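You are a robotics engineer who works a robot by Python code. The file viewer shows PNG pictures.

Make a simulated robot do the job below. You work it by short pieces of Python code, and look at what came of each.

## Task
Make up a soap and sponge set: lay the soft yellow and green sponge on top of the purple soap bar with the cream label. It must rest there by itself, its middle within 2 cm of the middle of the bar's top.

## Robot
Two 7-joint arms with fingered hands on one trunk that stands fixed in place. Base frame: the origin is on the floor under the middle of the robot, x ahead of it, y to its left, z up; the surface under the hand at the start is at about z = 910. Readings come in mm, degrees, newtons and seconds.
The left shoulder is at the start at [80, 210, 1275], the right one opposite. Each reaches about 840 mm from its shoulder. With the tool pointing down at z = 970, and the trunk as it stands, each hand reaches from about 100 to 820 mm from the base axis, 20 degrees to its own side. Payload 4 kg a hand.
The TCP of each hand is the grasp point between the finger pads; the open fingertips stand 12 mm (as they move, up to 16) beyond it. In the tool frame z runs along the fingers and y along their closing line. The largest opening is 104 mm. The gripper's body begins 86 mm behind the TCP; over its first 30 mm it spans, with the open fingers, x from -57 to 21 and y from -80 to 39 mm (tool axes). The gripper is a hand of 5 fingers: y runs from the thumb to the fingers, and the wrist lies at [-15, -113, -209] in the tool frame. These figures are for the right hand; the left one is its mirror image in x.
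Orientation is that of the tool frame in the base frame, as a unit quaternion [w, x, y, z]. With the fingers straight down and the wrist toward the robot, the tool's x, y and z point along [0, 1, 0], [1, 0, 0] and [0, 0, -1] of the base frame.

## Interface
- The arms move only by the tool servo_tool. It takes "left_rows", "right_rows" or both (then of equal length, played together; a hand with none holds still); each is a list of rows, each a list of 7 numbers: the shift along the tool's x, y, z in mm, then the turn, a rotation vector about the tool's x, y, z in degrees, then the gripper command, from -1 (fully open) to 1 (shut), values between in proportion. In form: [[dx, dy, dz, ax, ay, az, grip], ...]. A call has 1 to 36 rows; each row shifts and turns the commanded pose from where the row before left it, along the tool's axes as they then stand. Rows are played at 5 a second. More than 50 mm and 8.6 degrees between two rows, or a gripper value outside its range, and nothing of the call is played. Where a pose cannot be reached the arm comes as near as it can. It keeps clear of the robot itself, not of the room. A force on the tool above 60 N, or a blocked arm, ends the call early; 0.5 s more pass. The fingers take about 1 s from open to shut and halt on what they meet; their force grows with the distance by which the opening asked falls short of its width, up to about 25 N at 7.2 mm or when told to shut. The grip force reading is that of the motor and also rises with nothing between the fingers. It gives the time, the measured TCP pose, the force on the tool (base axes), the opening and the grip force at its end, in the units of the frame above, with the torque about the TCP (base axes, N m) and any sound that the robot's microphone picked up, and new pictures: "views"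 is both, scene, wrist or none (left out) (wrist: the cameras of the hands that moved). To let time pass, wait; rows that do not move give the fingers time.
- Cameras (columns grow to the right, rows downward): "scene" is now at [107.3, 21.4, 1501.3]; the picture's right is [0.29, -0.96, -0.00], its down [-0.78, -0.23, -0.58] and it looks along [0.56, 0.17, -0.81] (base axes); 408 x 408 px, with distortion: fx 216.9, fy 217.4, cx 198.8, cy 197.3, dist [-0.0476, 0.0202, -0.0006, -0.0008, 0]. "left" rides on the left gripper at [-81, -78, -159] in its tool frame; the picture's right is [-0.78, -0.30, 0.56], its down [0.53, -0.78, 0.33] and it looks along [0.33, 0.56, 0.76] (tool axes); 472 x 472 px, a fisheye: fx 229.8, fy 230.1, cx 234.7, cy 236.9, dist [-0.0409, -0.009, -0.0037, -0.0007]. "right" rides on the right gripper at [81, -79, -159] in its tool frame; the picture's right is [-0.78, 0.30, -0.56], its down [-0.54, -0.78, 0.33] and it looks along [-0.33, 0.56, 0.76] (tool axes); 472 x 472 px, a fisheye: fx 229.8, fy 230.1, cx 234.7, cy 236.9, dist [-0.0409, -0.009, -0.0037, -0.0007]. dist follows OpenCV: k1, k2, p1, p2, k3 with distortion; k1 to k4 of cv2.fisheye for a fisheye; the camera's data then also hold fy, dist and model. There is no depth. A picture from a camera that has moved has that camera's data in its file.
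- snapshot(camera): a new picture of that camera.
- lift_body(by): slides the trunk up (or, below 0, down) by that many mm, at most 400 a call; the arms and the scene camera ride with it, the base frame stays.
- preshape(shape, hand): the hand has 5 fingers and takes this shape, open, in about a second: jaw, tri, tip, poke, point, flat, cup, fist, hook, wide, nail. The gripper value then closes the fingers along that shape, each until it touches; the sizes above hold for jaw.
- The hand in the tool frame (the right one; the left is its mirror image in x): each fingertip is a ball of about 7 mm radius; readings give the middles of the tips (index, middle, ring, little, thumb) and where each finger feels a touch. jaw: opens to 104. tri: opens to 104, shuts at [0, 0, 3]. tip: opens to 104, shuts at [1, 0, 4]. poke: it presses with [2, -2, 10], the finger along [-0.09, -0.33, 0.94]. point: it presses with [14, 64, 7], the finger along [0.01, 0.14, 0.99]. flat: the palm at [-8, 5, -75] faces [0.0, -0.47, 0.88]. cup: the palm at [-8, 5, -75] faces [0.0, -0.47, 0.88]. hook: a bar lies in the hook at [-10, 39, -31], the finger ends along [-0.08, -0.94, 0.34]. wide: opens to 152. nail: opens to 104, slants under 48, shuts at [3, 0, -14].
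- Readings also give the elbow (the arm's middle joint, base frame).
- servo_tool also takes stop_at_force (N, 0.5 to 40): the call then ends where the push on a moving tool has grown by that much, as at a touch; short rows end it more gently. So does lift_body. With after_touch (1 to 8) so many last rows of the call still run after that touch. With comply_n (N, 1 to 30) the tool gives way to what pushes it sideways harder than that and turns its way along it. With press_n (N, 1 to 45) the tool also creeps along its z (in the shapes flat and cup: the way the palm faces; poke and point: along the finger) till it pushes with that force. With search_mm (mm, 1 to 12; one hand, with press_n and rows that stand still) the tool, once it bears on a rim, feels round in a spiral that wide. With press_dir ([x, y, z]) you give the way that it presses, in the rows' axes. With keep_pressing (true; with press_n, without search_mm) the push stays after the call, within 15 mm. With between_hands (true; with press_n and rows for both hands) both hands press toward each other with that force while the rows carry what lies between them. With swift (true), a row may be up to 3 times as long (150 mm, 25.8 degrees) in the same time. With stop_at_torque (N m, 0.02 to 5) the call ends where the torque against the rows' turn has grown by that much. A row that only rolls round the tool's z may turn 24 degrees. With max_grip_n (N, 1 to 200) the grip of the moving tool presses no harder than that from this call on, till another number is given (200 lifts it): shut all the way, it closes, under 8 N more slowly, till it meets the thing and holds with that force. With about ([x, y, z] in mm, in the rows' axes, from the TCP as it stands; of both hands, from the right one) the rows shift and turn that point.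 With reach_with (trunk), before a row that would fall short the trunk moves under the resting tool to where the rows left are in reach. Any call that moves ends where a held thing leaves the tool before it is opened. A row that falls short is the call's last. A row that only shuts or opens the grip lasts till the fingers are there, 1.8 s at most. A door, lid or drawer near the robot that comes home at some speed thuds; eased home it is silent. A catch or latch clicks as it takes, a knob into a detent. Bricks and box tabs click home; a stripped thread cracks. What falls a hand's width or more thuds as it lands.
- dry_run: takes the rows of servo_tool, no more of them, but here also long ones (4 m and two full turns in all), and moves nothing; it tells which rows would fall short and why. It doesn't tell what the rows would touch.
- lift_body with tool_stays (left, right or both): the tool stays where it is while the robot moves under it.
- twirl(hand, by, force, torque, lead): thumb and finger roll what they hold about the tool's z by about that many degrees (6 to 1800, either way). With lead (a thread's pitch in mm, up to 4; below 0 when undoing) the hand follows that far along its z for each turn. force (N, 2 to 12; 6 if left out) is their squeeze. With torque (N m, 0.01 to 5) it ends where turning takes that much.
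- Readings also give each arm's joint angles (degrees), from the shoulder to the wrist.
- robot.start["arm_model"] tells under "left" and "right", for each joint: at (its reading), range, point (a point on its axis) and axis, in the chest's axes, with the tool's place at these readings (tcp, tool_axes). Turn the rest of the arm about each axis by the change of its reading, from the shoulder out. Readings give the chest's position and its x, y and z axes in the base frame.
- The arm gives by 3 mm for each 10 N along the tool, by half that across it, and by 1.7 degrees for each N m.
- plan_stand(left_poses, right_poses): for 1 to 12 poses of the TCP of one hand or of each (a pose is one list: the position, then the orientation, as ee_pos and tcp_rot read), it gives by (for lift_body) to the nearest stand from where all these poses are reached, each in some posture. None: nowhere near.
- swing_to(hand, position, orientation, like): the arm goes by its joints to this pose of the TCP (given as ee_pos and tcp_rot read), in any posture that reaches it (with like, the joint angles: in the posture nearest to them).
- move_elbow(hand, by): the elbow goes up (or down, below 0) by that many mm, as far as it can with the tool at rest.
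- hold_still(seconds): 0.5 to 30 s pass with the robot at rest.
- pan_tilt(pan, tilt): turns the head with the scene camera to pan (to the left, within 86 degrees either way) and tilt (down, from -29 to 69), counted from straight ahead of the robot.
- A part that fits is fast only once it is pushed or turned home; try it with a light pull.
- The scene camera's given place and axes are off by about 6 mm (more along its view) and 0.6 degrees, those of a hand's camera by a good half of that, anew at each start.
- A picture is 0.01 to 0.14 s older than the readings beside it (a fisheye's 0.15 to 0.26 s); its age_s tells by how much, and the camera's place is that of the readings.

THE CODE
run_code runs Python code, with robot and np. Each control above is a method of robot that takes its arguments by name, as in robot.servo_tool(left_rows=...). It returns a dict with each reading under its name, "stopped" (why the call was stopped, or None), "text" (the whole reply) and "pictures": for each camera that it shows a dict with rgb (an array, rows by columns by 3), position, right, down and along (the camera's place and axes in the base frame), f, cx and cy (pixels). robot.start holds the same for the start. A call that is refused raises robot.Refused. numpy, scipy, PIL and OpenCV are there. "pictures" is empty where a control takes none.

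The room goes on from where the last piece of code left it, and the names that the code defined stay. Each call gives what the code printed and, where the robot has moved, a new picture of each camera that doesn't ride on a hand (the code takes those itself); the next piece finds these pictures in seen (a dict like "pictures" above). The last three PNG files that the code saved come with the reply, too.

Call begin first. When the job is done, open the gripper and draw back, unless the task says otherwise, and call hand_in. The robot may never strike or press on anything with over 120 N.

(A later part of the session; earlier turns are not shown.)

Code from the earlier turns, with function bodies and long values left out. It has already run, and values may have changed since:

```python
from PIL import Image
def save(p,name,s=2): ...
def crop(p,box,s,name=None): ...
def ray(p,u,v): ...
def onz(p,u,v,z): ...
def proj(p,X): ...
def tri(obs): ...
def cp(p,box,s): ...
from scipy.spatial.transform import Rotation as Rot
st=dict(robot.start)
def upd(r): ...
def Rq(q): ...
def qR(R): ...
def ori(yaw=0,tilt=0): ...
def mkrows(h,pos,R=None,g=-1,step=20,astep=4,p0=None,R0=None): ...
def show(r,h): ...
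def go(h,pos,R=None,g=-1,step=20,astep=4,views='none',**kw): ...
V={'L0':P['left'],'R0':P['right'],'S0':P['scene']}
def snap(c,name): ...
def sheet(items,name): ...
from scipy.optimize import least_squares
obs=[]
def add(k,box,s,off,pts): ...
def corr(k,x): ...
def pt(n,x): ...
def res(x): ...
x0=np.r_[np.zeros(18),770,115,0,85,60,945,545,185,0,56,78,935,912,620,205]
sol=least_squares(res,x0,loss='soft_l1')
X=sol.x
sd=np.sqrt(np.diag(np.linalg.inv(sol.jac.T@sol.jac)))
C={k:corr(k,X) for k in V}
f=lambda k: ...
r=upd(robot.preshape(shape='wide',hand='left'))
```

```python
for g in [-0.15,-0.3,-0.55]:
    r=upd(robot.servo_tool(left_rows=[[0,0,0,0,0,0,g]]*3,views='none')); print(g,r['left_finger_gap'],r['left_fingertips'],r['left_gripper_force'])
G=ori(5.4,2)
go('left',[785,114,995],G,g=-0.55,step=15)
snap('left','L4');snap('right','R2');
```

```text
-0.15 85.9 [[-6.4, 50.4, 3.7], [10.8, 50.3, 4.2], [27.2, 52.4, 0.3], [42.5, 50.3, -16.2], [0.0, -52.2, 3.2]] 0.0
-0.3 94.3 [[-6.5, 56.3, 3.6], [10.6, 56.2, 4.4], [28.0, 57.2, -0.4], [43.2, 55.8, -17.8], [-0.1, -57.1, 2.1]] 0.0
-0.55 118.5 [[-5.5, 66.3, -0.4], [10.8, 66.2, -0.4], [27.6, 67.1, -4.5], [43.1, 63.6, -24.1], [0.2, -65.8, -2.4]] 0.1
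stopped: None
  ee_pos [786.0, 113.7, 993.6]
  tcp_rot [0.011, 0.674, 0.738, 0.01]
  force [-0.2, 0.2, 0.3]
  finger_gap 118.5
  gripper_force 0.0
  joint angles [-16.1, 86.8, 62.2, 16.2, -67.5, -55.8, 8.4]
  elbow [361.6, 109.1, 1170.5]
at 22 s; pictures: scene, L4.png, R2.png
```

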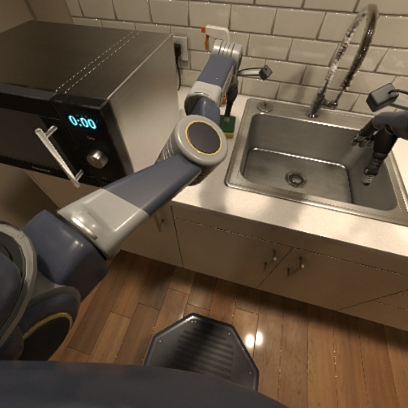

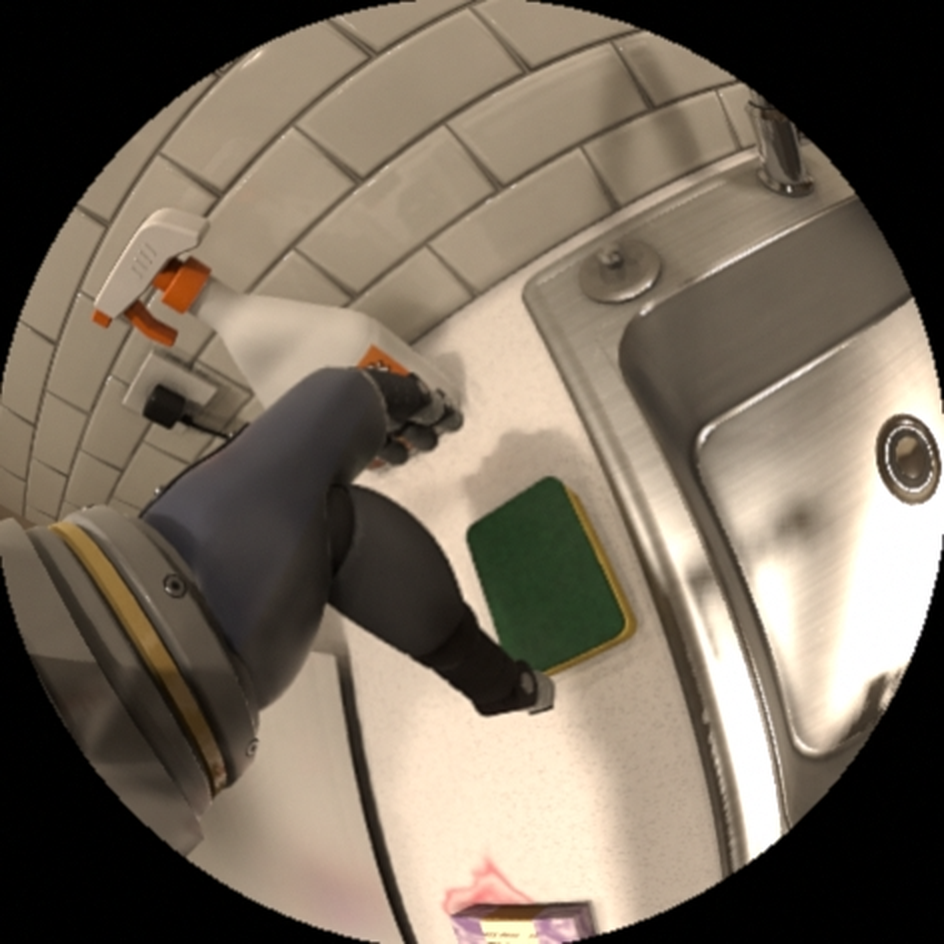

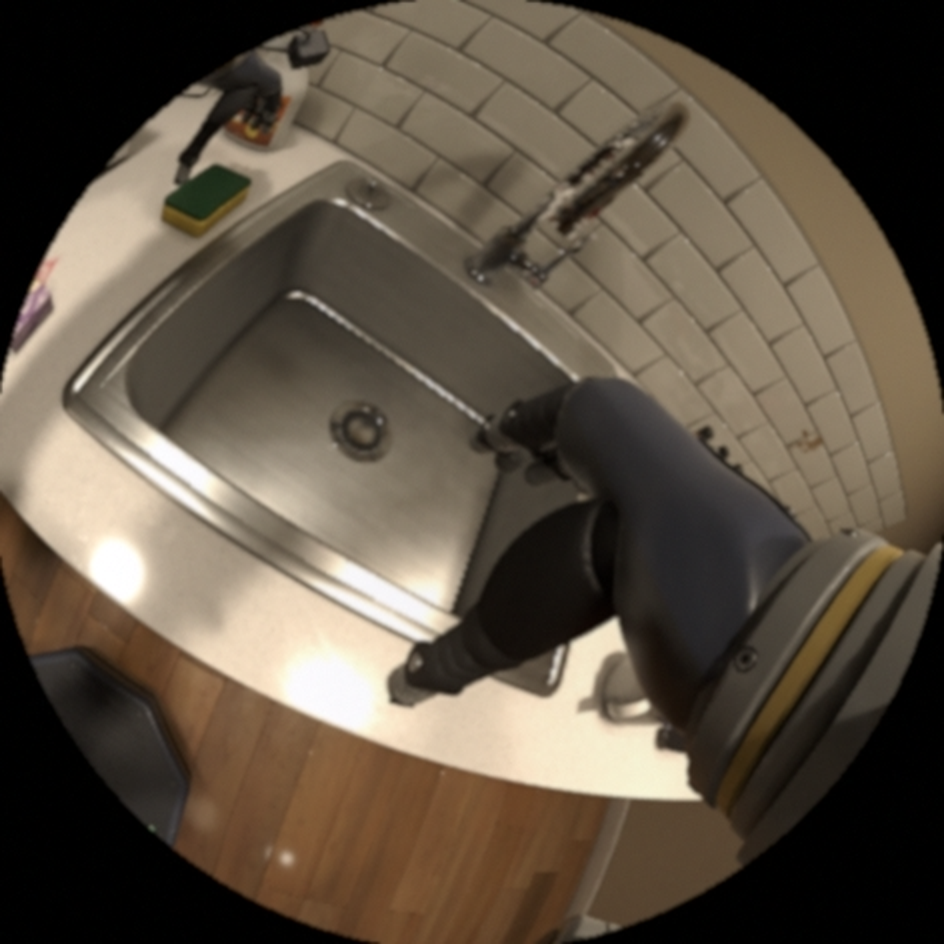

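```python
from PIL import ImageDraw
def tips(h='left'): return np.array(st[h+'_ee_pos'])+Rq(st[h+'_tcp_rot']).apply(np.array(st[h+'_fingertips']))
def overlay(k,box,s,name,x=None,objs='sp',T=None,extra=None):
    x=X if x is None else x
    p=corr(k,x); im=crop(V[k],box,s); d=ImageDraw.Draw(im)
    t=lambda Q:[tuple((q-box[:2]+0.5)*s) for q in proj(p,Q)]
    for o in objs:
        for lv in 'tb':
            c=[pt(o+n+lv,x) for n in ['FL','FR','NR','NL','FL']]
            for a,b in zip(c,c[1:]): d.line(t(np.linspace(a,b,8)),fill='cyan' if lv=='t' else 'red')
    if T is not None:
        for Q in T:
            q=t(Q)[0]; rr=7/np.linalg.norm(Q-p['position'])*p['f']*s
            d.ellipse([q[0]-rr,q[1]-rr,q[0]+rr,q[1]+rr],outline='lime')
    im.save(name)
overlay('L4',(175,175,345,375),5,'a.png',T=tips())
overlay('R2',(60,30,160,130),9,'b.png',T=tips())
print(tips())
```

```text
[[ 852.48  114.22  995.98]
 [ 850.91  130.44  995.93]
 [ 850.17  147.26 1000.01]
 [ 844.7   162.38 1019.45]
 [ 720.41  107.95  994.05]]
at 22 s; pictures: a.png, b.png
```

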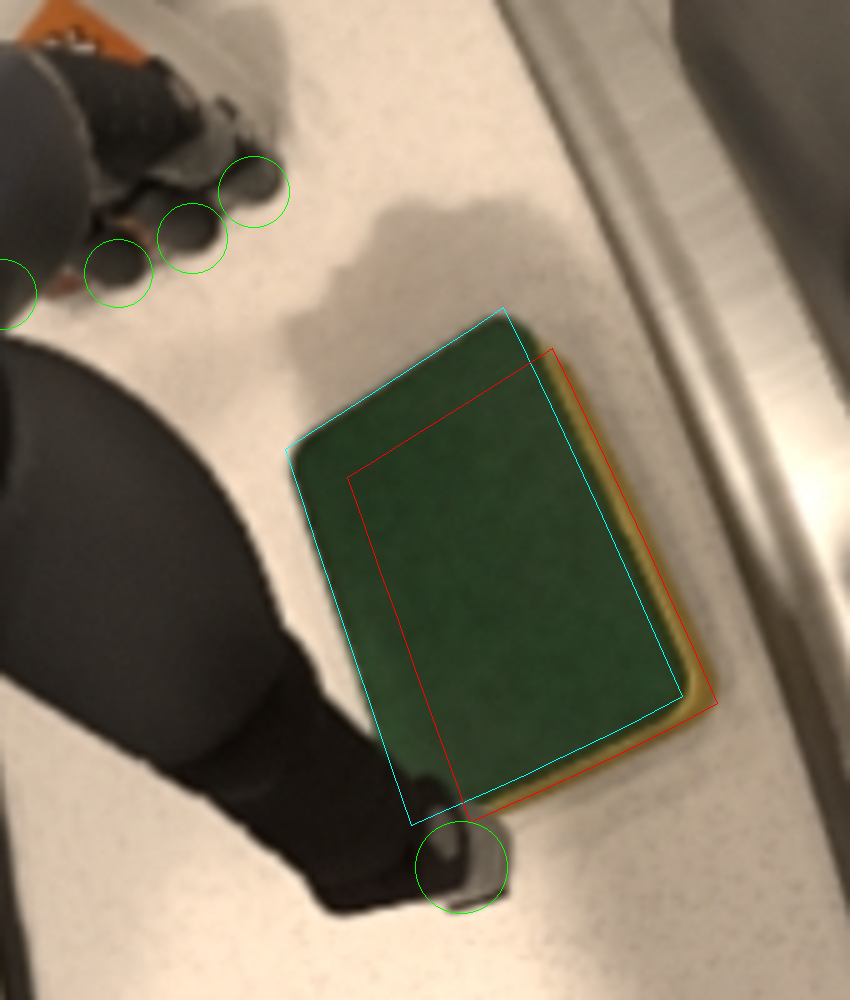

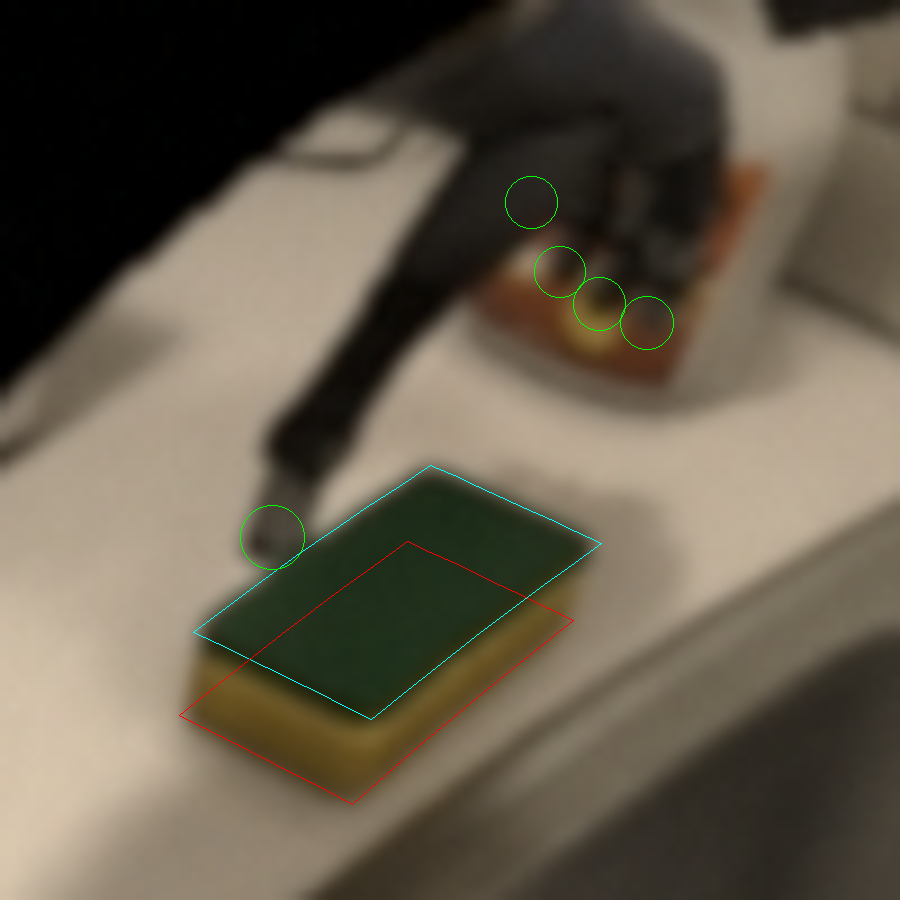

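```python
go('left',[786,113,955],G,g=-0.55,step=8,stop_at_force=5)
go('left',[786,113,930],G,g=-0.55,step=4,stop_at_force=4)
snap('left','L5');snap('right','R3')
overlay('L5',(175,175,345,375),5,'a.png',T=tips())
overlay('R3',(60,30,160,130),9,'b.png',T=tips())
print(tips())
```

```text
stopped: None
  ee_pos [787.1, 113.2, 955.8]
  tcp_rot [0.011, 0.674, 0.738, 0.014]
  force [-0.1, 0.2, -0.2]
  finger_gap 118.5
  gripper_force 0.2
  joint angles [-15.7, 83.1, 61.3, 15.0, -66.9, -51.6, 10.0]
  elbow [359.4, 112.8, 1153.0]
stopped: None
  ee_pos [784.6, 111.7, 928.5]
  tcp_rot [0.01, 0.671, 0.741, 0.013]
  force [0.0, -0.1, 0.3]
  finger_gap 118.5
  gripper_force 0.1
  joint angles [-15.4, 80.7, 60.5, 14.0, -66.8, -49.2, 11.8]
  elbow [359.8, 115.5, 1139.3]
[[851.07 112.78 931.05]
 [849.36 128.99 931.09]
 [848.46 145.77 935.26]
 [842.81 160.73 954.78]
 [719.06 105.38 928.75]]
at 27 s; pictures: scene, R3.png, a.png, b.png
```

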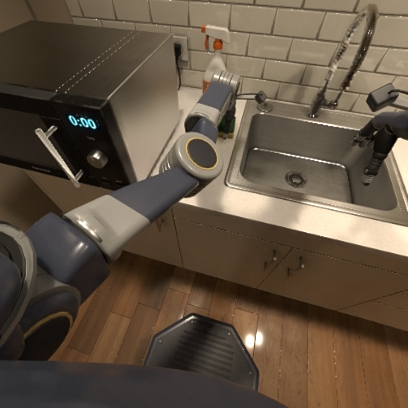

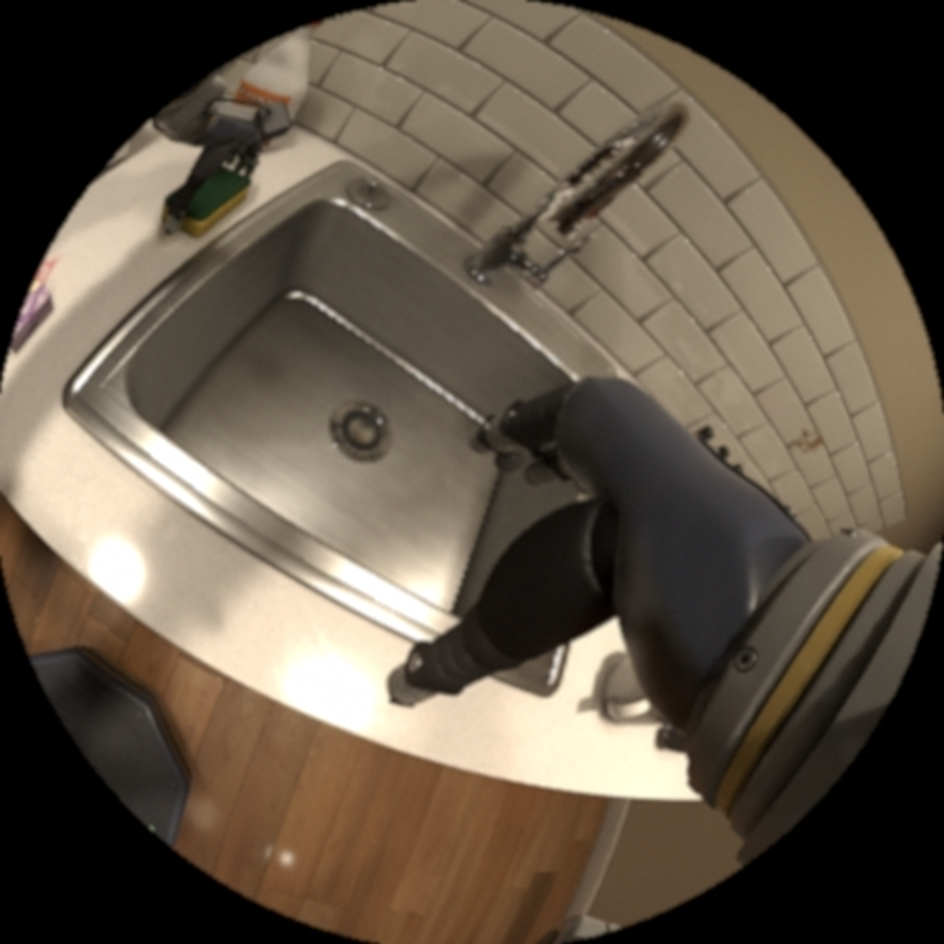

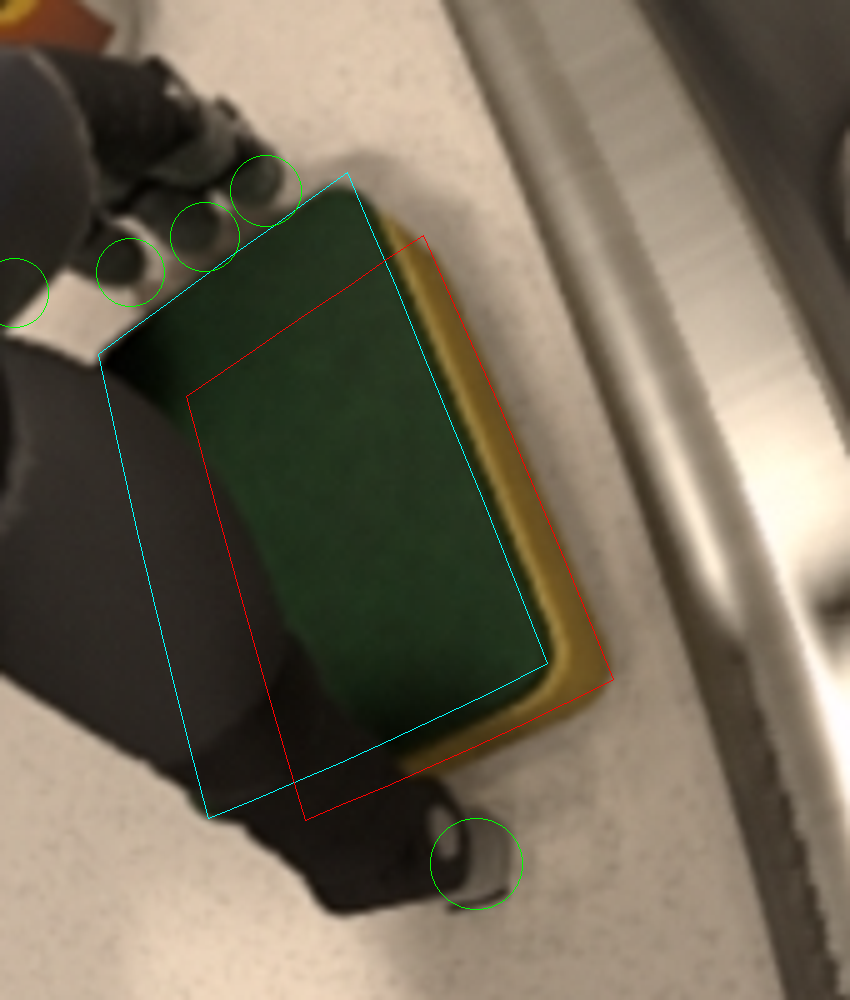

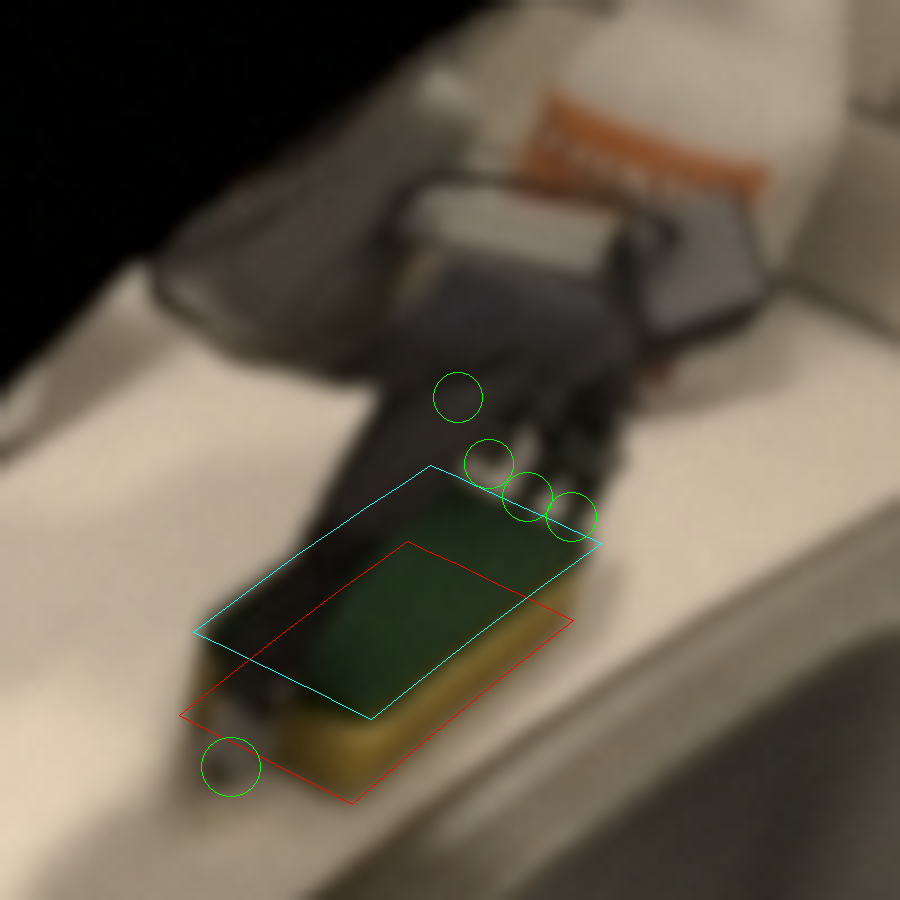

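```python
r=upd(robot.servo_tool(left_rows=[[0,0,0,0,0,0,g] for g in [-0.45,-0.35,-0.25,-0.15,-0.05,0.05,0.05,0.05,0.05]],max_grip_n=4,views='none'))
print(r['text'])
snap('left','L6')
overlay('L6',(175,175,345,375),5,'a.png',T=tips())
```

```text
t: 30.6
left_ee_pos: [784.5, 111.6, 930.4]
left_tcp_rot: [0.01, 0.671, 0.741, 0.014]
left_force: [-0.3, 0.1, -0.5]
left_mean force: [-0.09, -0.04, 0.42]
left_moment: [-0.02, 0.03, -0.01]
left_finger_gap: 88.1
left_gripper_force: 5.2
left_shape: wide
left_fingertips: [[-5.9, 48.7, 3.9], [10.4, 49.3, 4.1], [28.3, 47.4, 0.7], [43.0, 46.0, -14.3], [-0.2, -50.4, 4.0]]
left_joint angles: [-15.3, 80.8, 60.5, 13.9, -66.9, -49.3, 11.8]
left_elbow: [359.5, 115.1, 1136.7]
right_ee_pos: [520.5, -219.1, 1095.3]
right_tcp_rot: [-0.001, 0.707, 0.708, 0.0]
right_force: [-0.3, -0.5, -0.6]
right_mean force: [0.12, -0.01, 0.04]
right_moment: [0.0, -0.03, 0.01]
right_finger_gap: 103.4
right_gripper_force: 0.0
right_shape: jaw
right_fingertips: [[5.9, 57.9, 3.0], [-10.8, 59.5, 3.9], [-27.3, 58.7, 0.6], [-42.6, 57.7, -18.6], [-0.4, -58.9, 2.3]]
right_joint angles: [42.1, 73.4, -48.1, 102.9, 50.6, -105.5, 35.4]
right_elbow: [279.7, -412.3, 1096.6]
left joints allow a turn about the tool's z of: [20.0, -10.0]
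trunk travel left (down, up): [-570.0, 270.0]
chest position: [3.8, -1.3, 1195.8]
chest axes: [[1.0, 0.0, -0.0033], [0.0, 1.0, 0.0008], [0.0033, -0.0008, 1.0]]
head pan, tilt: [16.6, 54.3]
at 31 s; pictures: scene, L6.png, a.png
```

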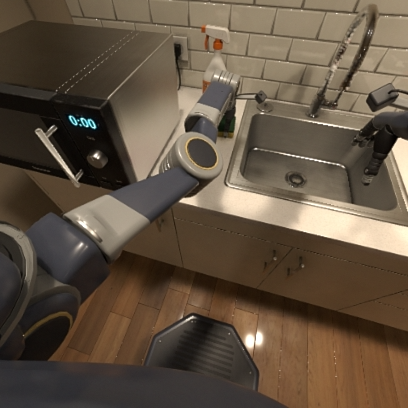

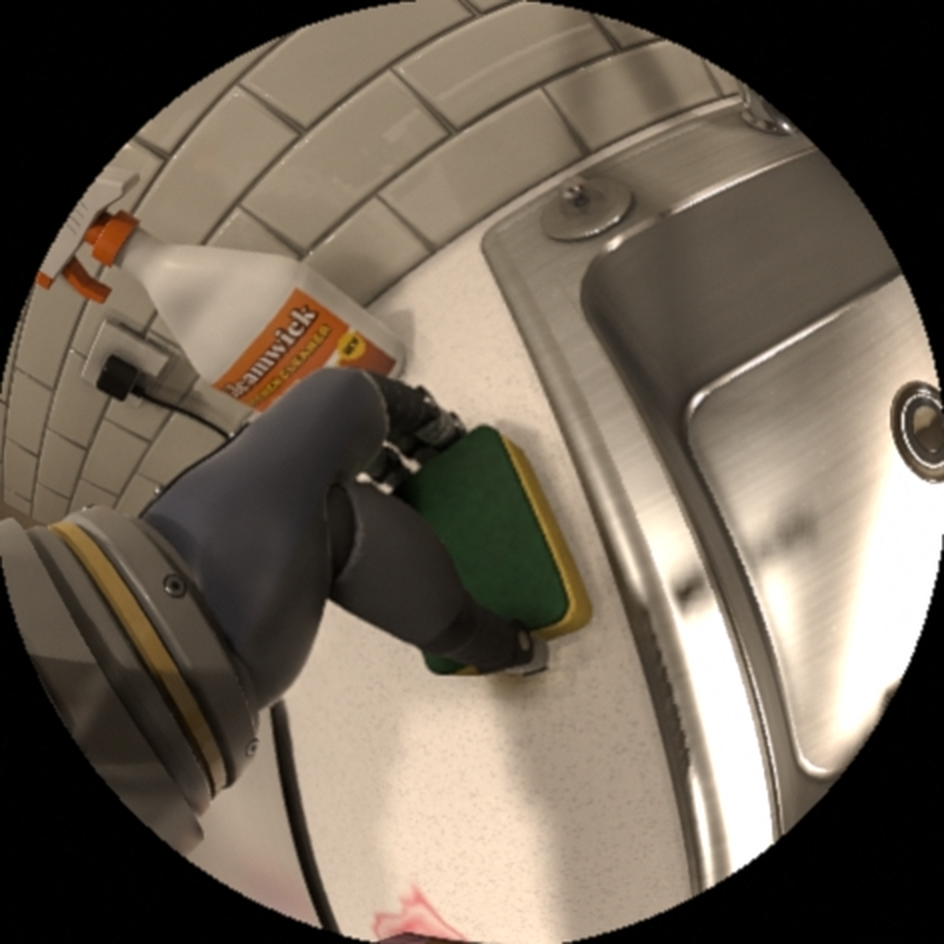

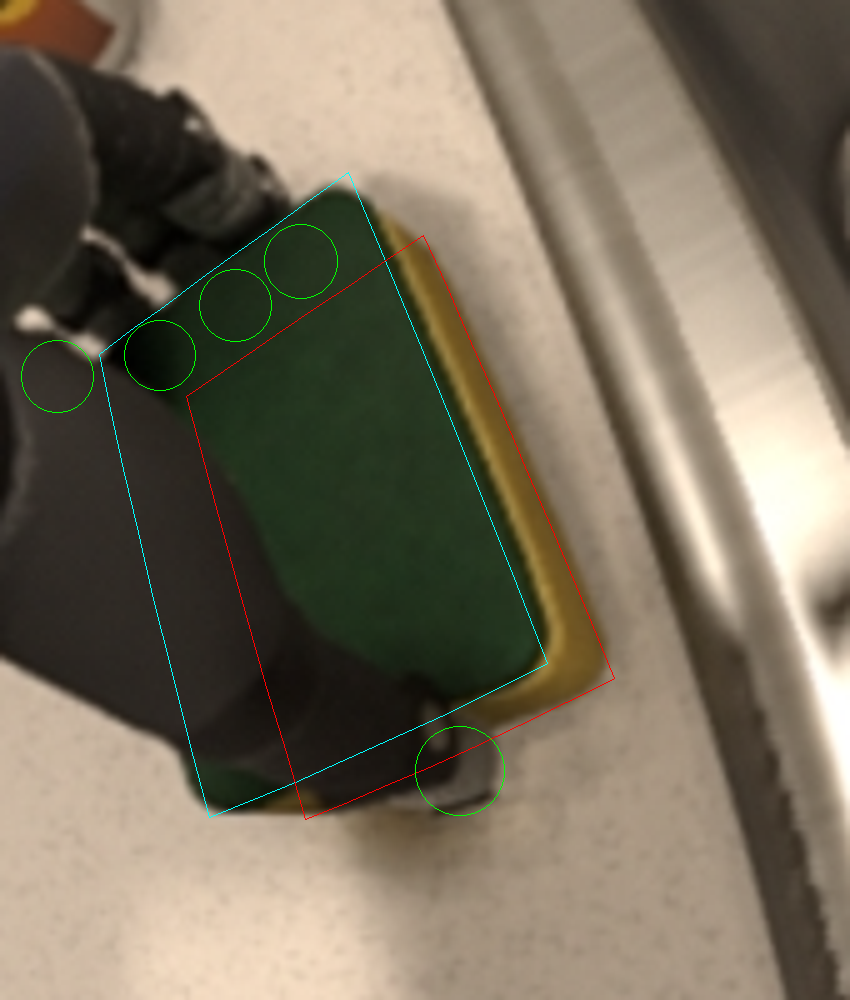

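```python
Pg=np.array(st['left_ee_pos']);Rg=Rq(st['left_tcp_rot'])
go('left',Pg+[0,0,20],None,g=0.05,step=4)
go('left',Pg+[-5,0,70],None,g=0.05,step=8)
snap('left','L7');snap('right','R4');
```

```text
stopped: None
  ee_pos [785.8, 113.4, 948.5]
  tcp_rot [0.011, 0.671, 0.741, 0.013]
  force [0.2, 0.1, -0.5]
  finger_gap 88.1
  gripper_force 4.0
  joint angles [-16.4, 83.3, 66.0, 16.0, -71.3, -51.1, 9.8]
  elbow [358.8, 110.8, 1147.9]
stopped: None
  ee_pos [777.7, 109.9, 1001.7]
  tcp_rot [0.011, 0.671, 0.741, 0.013]
  force [-0.6, 0.0, -0.5]
  finger_gap 88.1
  gripper_force 4.2
  joint angles [-19.9, 86.8, 65.2, 22.8, -69.6, -57.3, 5.8]
  elbow [356.1, 91.7, 1165.9]
at 35 s; pictures: scene, L7.png, R4.png
```

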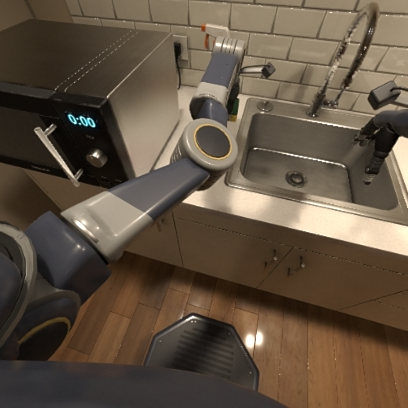

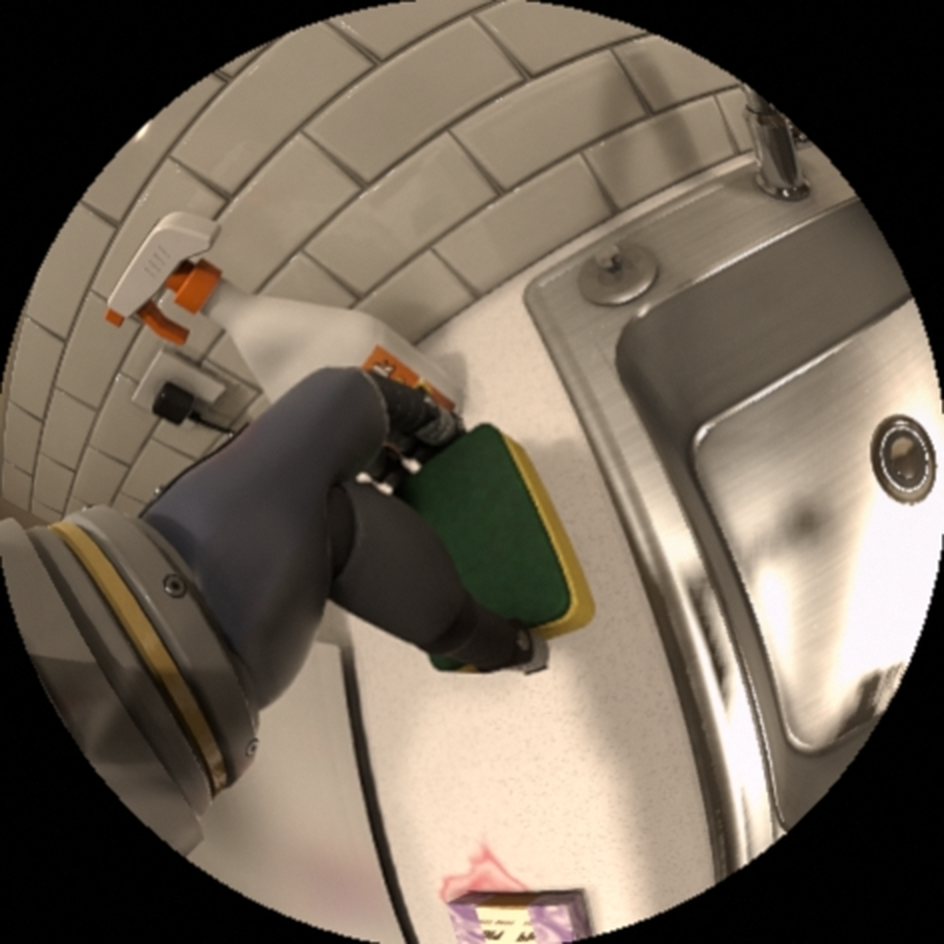

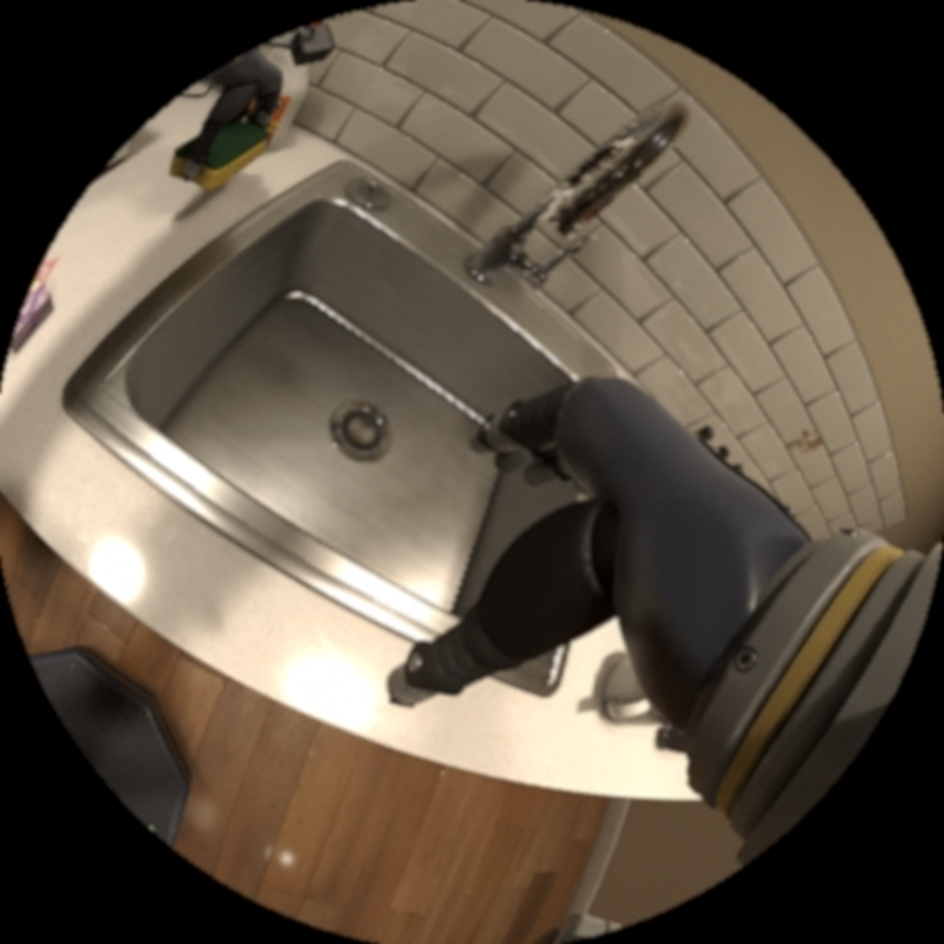

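```python
d=robot.dry_run(right_rows=mkrows('right',[560,-190,1070],ori(40,0)))['text'];print(d)
if d.startswith('every'): go('right',[560,-190,1070],ori(40,0))
G2=Rot.from_euler('z',-4,degrees=True)*Rg
print(robot.dry_run(left_rows=mkrows('left',[551,185,1000],G2))['text'])
go('left',[640,155,1000],G2,g=0.05,step=12)
snap('left','L8');snap('right','R5');
```

```text
every row is in reach
right fingertips at the last pose, as now bent (base frame): [[600.0, -147.0, 1068.0], [612.0, -160.0, 1067.0], [623.0, -173.0, 1071.0], [631.0, -186.0, 1090.0], [514.0, -227.0, 1069.0]]
stopped: None
  ee_pos [559.6, -188.8, 1071.0]
  tcp_rot [0.001, 0.426, 0.905, 0.002]
  force [0.2, 0.6, 0.9]
  finger_gap 103.4
  gripper_force 0.0
  joint angles [39.1, 71.0, -46.0, 86.1, 67.8, -92.4, -8.3]
  elbow [285.9, -395.6, 1084.3]
every row is in reach
left fingertips at the last pose, as now bent (base frame): [[600.0, 181.0, 997.0], [601.0, 198.0, 997.0], [597.0, 215.0, 1001.0], [595.0, 230.0, 1015.0], [501.0, 183.0, 994.0]]
stopped: None
  ee_pos [641.6, 156.2, 999.3]
  tcp_rot [0.01, 0.696, 0.718, 0.01]
  force [0.7, -0.2, -0.5]
  finger_gap 88.1
  gripper_force 3.5
  joint angles [-42.7, 78.5, 72.7, 78.7, -55.1, -70.5, -31.4]
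  elbow [281.4, -3.2, 1129.1]
at 43 s; pictures: scene, L8.png, R5.png
```

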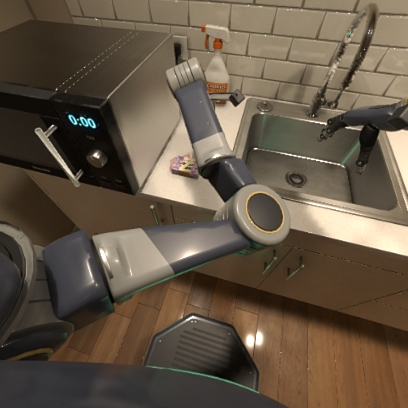

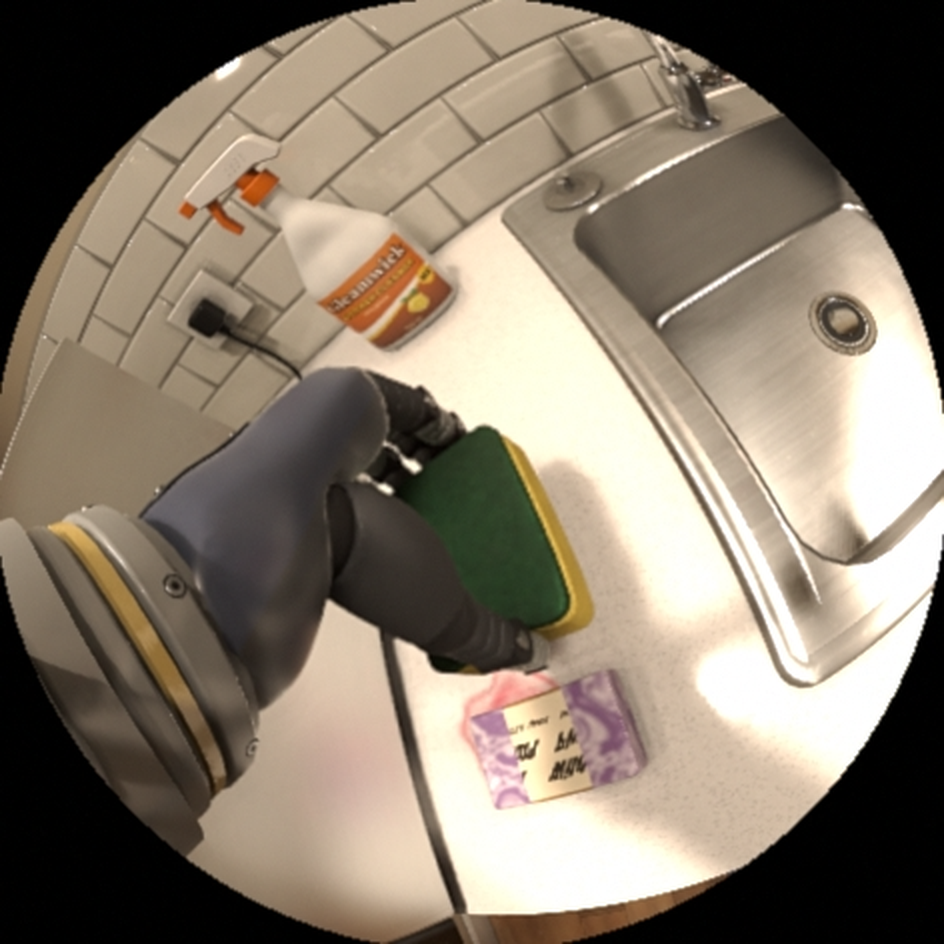

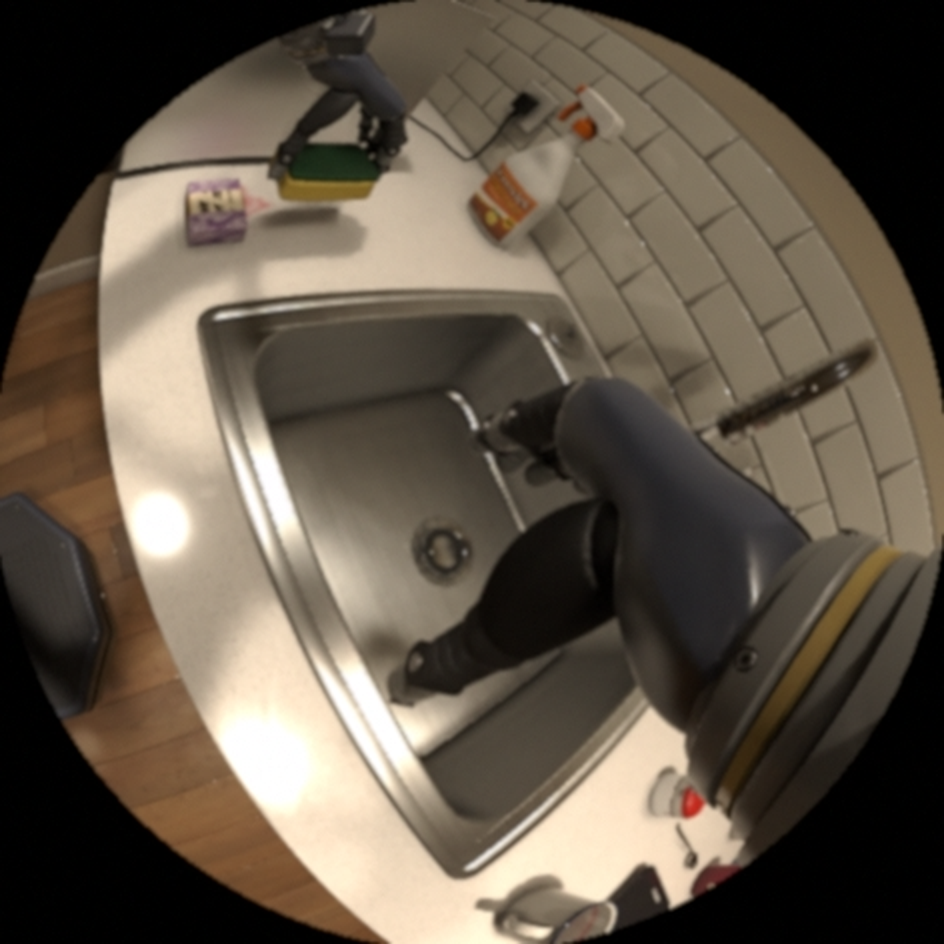

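```python
overlay('L8',(215,310,345,420),7,'a.png',objs='p')
off=Rg.inv().apply(np.array([785.3,116.5,Pg[2]])-Pg)
tgt=np.array([552,189.5,985.])-G2.apply(off); print(tgt)
go('left',tgt,G2,g=0.05,step=10)
snap('left','L9');snap('right','R6')
overlay('R6',(60,30,180,140),8,'b.png',objs='p',T=tips())
overlay('L9',(175,175,345,375),5,'c.png',objs='p')
Image.open('a.png').save('a.png')
```

```text
[550.86 184.67 985.  ]
stopped: None
  ee_pos [549.0, 182.6, 986.2]
  tcp_rot [0.012, 0.695, 0.719, 0.014]
  force [0.4, -0.2, -0.6]
  finger_gap 88.1
  gripper_force 4.4
  joint angles [-51.9, 73.9, 77.3, 102.3, -49.2, -76.9, -44.3]
  elbow [242.0, -29.0, 1108.4]
at 47 s; pictures: scene, b.png, c.png, a.png
```

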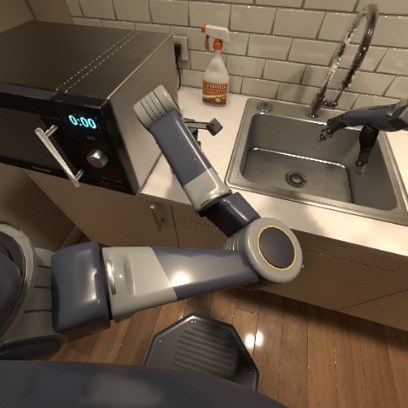

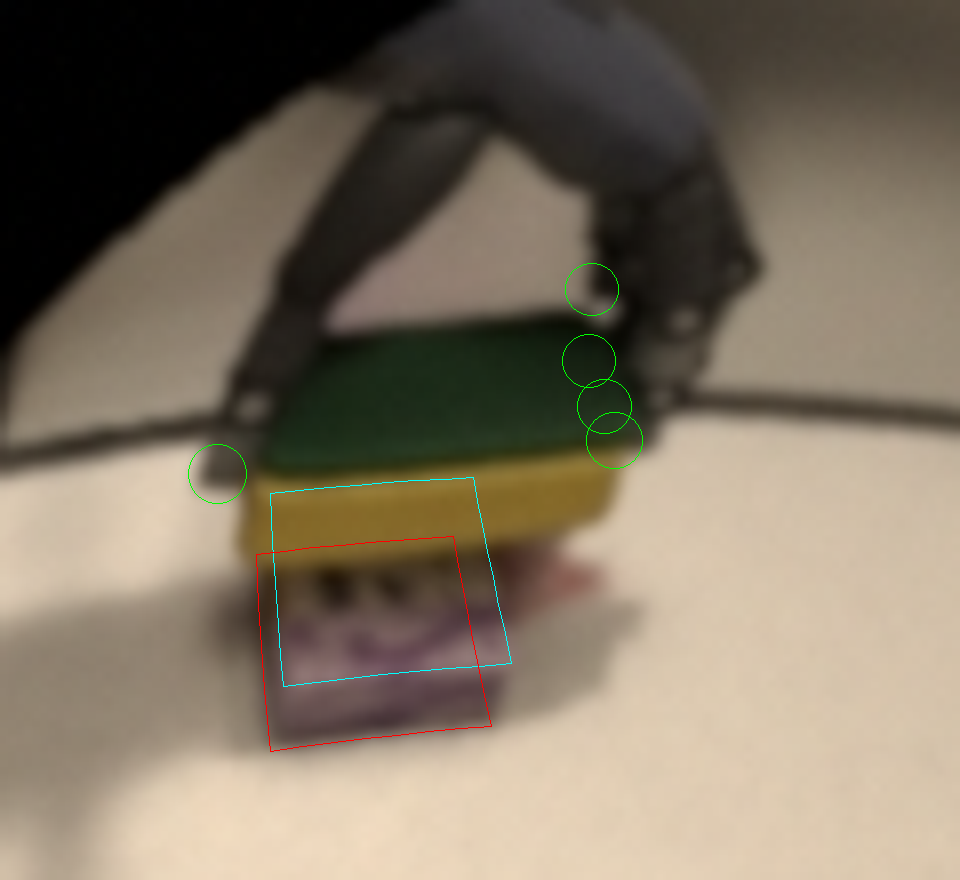

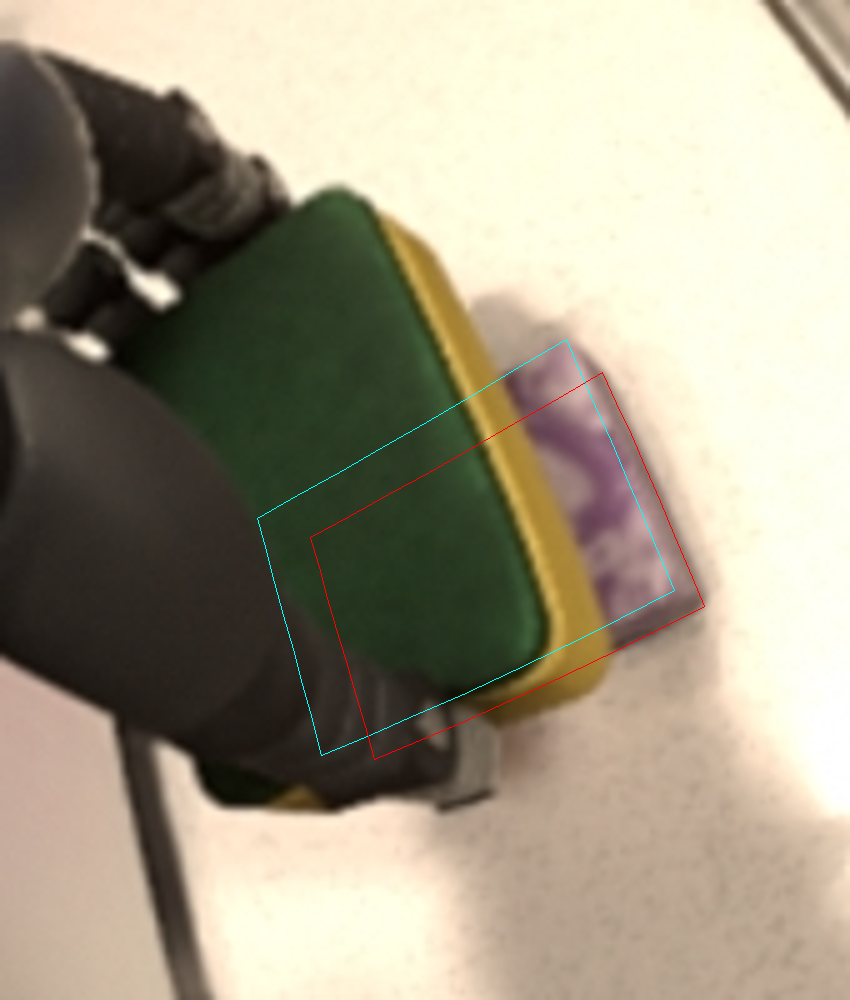

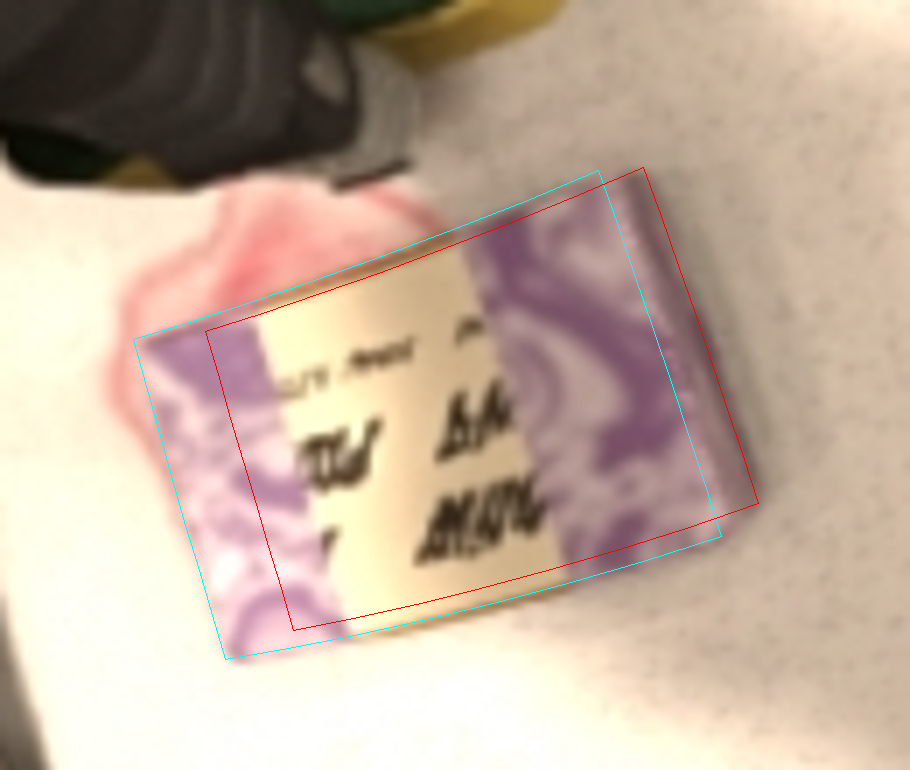

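```python
go('left',[550.5,184.5,962],G2,g=0.05,step=5,stop_at_force=3)
go('left',[550.5,184.5,950],G2,g=0.05,step=1.5,stop_at_force=1.5)
r=upd(robot.hold_still(seconds=1)); print(r['left_mean force'] if 'left_mean force' in r else r['text'], r['left_ee_pos'])
snap('left','L10');snap('right','R7')
overlay('R7',(60,30,180,140),8,'b.png',objs='p',T=tips())
overlay('L10',(175,175,345,375),5,'c.png',objs='p')
```

```text
stopped: None
  ee_pos [550.3, 186.4, 961.7]
  tcp_rot [0.009, 0.699, 0.714, 0.013]
  force [0.8, -0.9, -0.7]
  finger_gap 88.1
  gripper_force 3.8
  joint angles [-51.9, 71.3, 80.5, 101.7, -45.7, -74.6, -45.8]
  elbow [236.6, -27.0, 1097.3]
stopped: stopped in row 8 (left hand): the force on the tool changed by as much as was asked; the commanded pose now lies on the row's line, as far along as the tool got
  ee_pos [552.1, 185.6, 952.6]
  tcp_rot [0.011, 0.696, 0.718, 0.017]
  force [0.1, 0.7, 0.8]
  finger_gap 88.1
  gripper_force 3.9
  joint angles [-52.7, 70.0, 81.3, 101.6, -44.7, -73.0, -45.0]
  elbow [231.5, -25.4, 1093.6]
[-0.06, 0.1, 0.95] [552.1, 185.6, 952.7]
at 52 s; pictures: scene, R7.png, b.png, c.png
```

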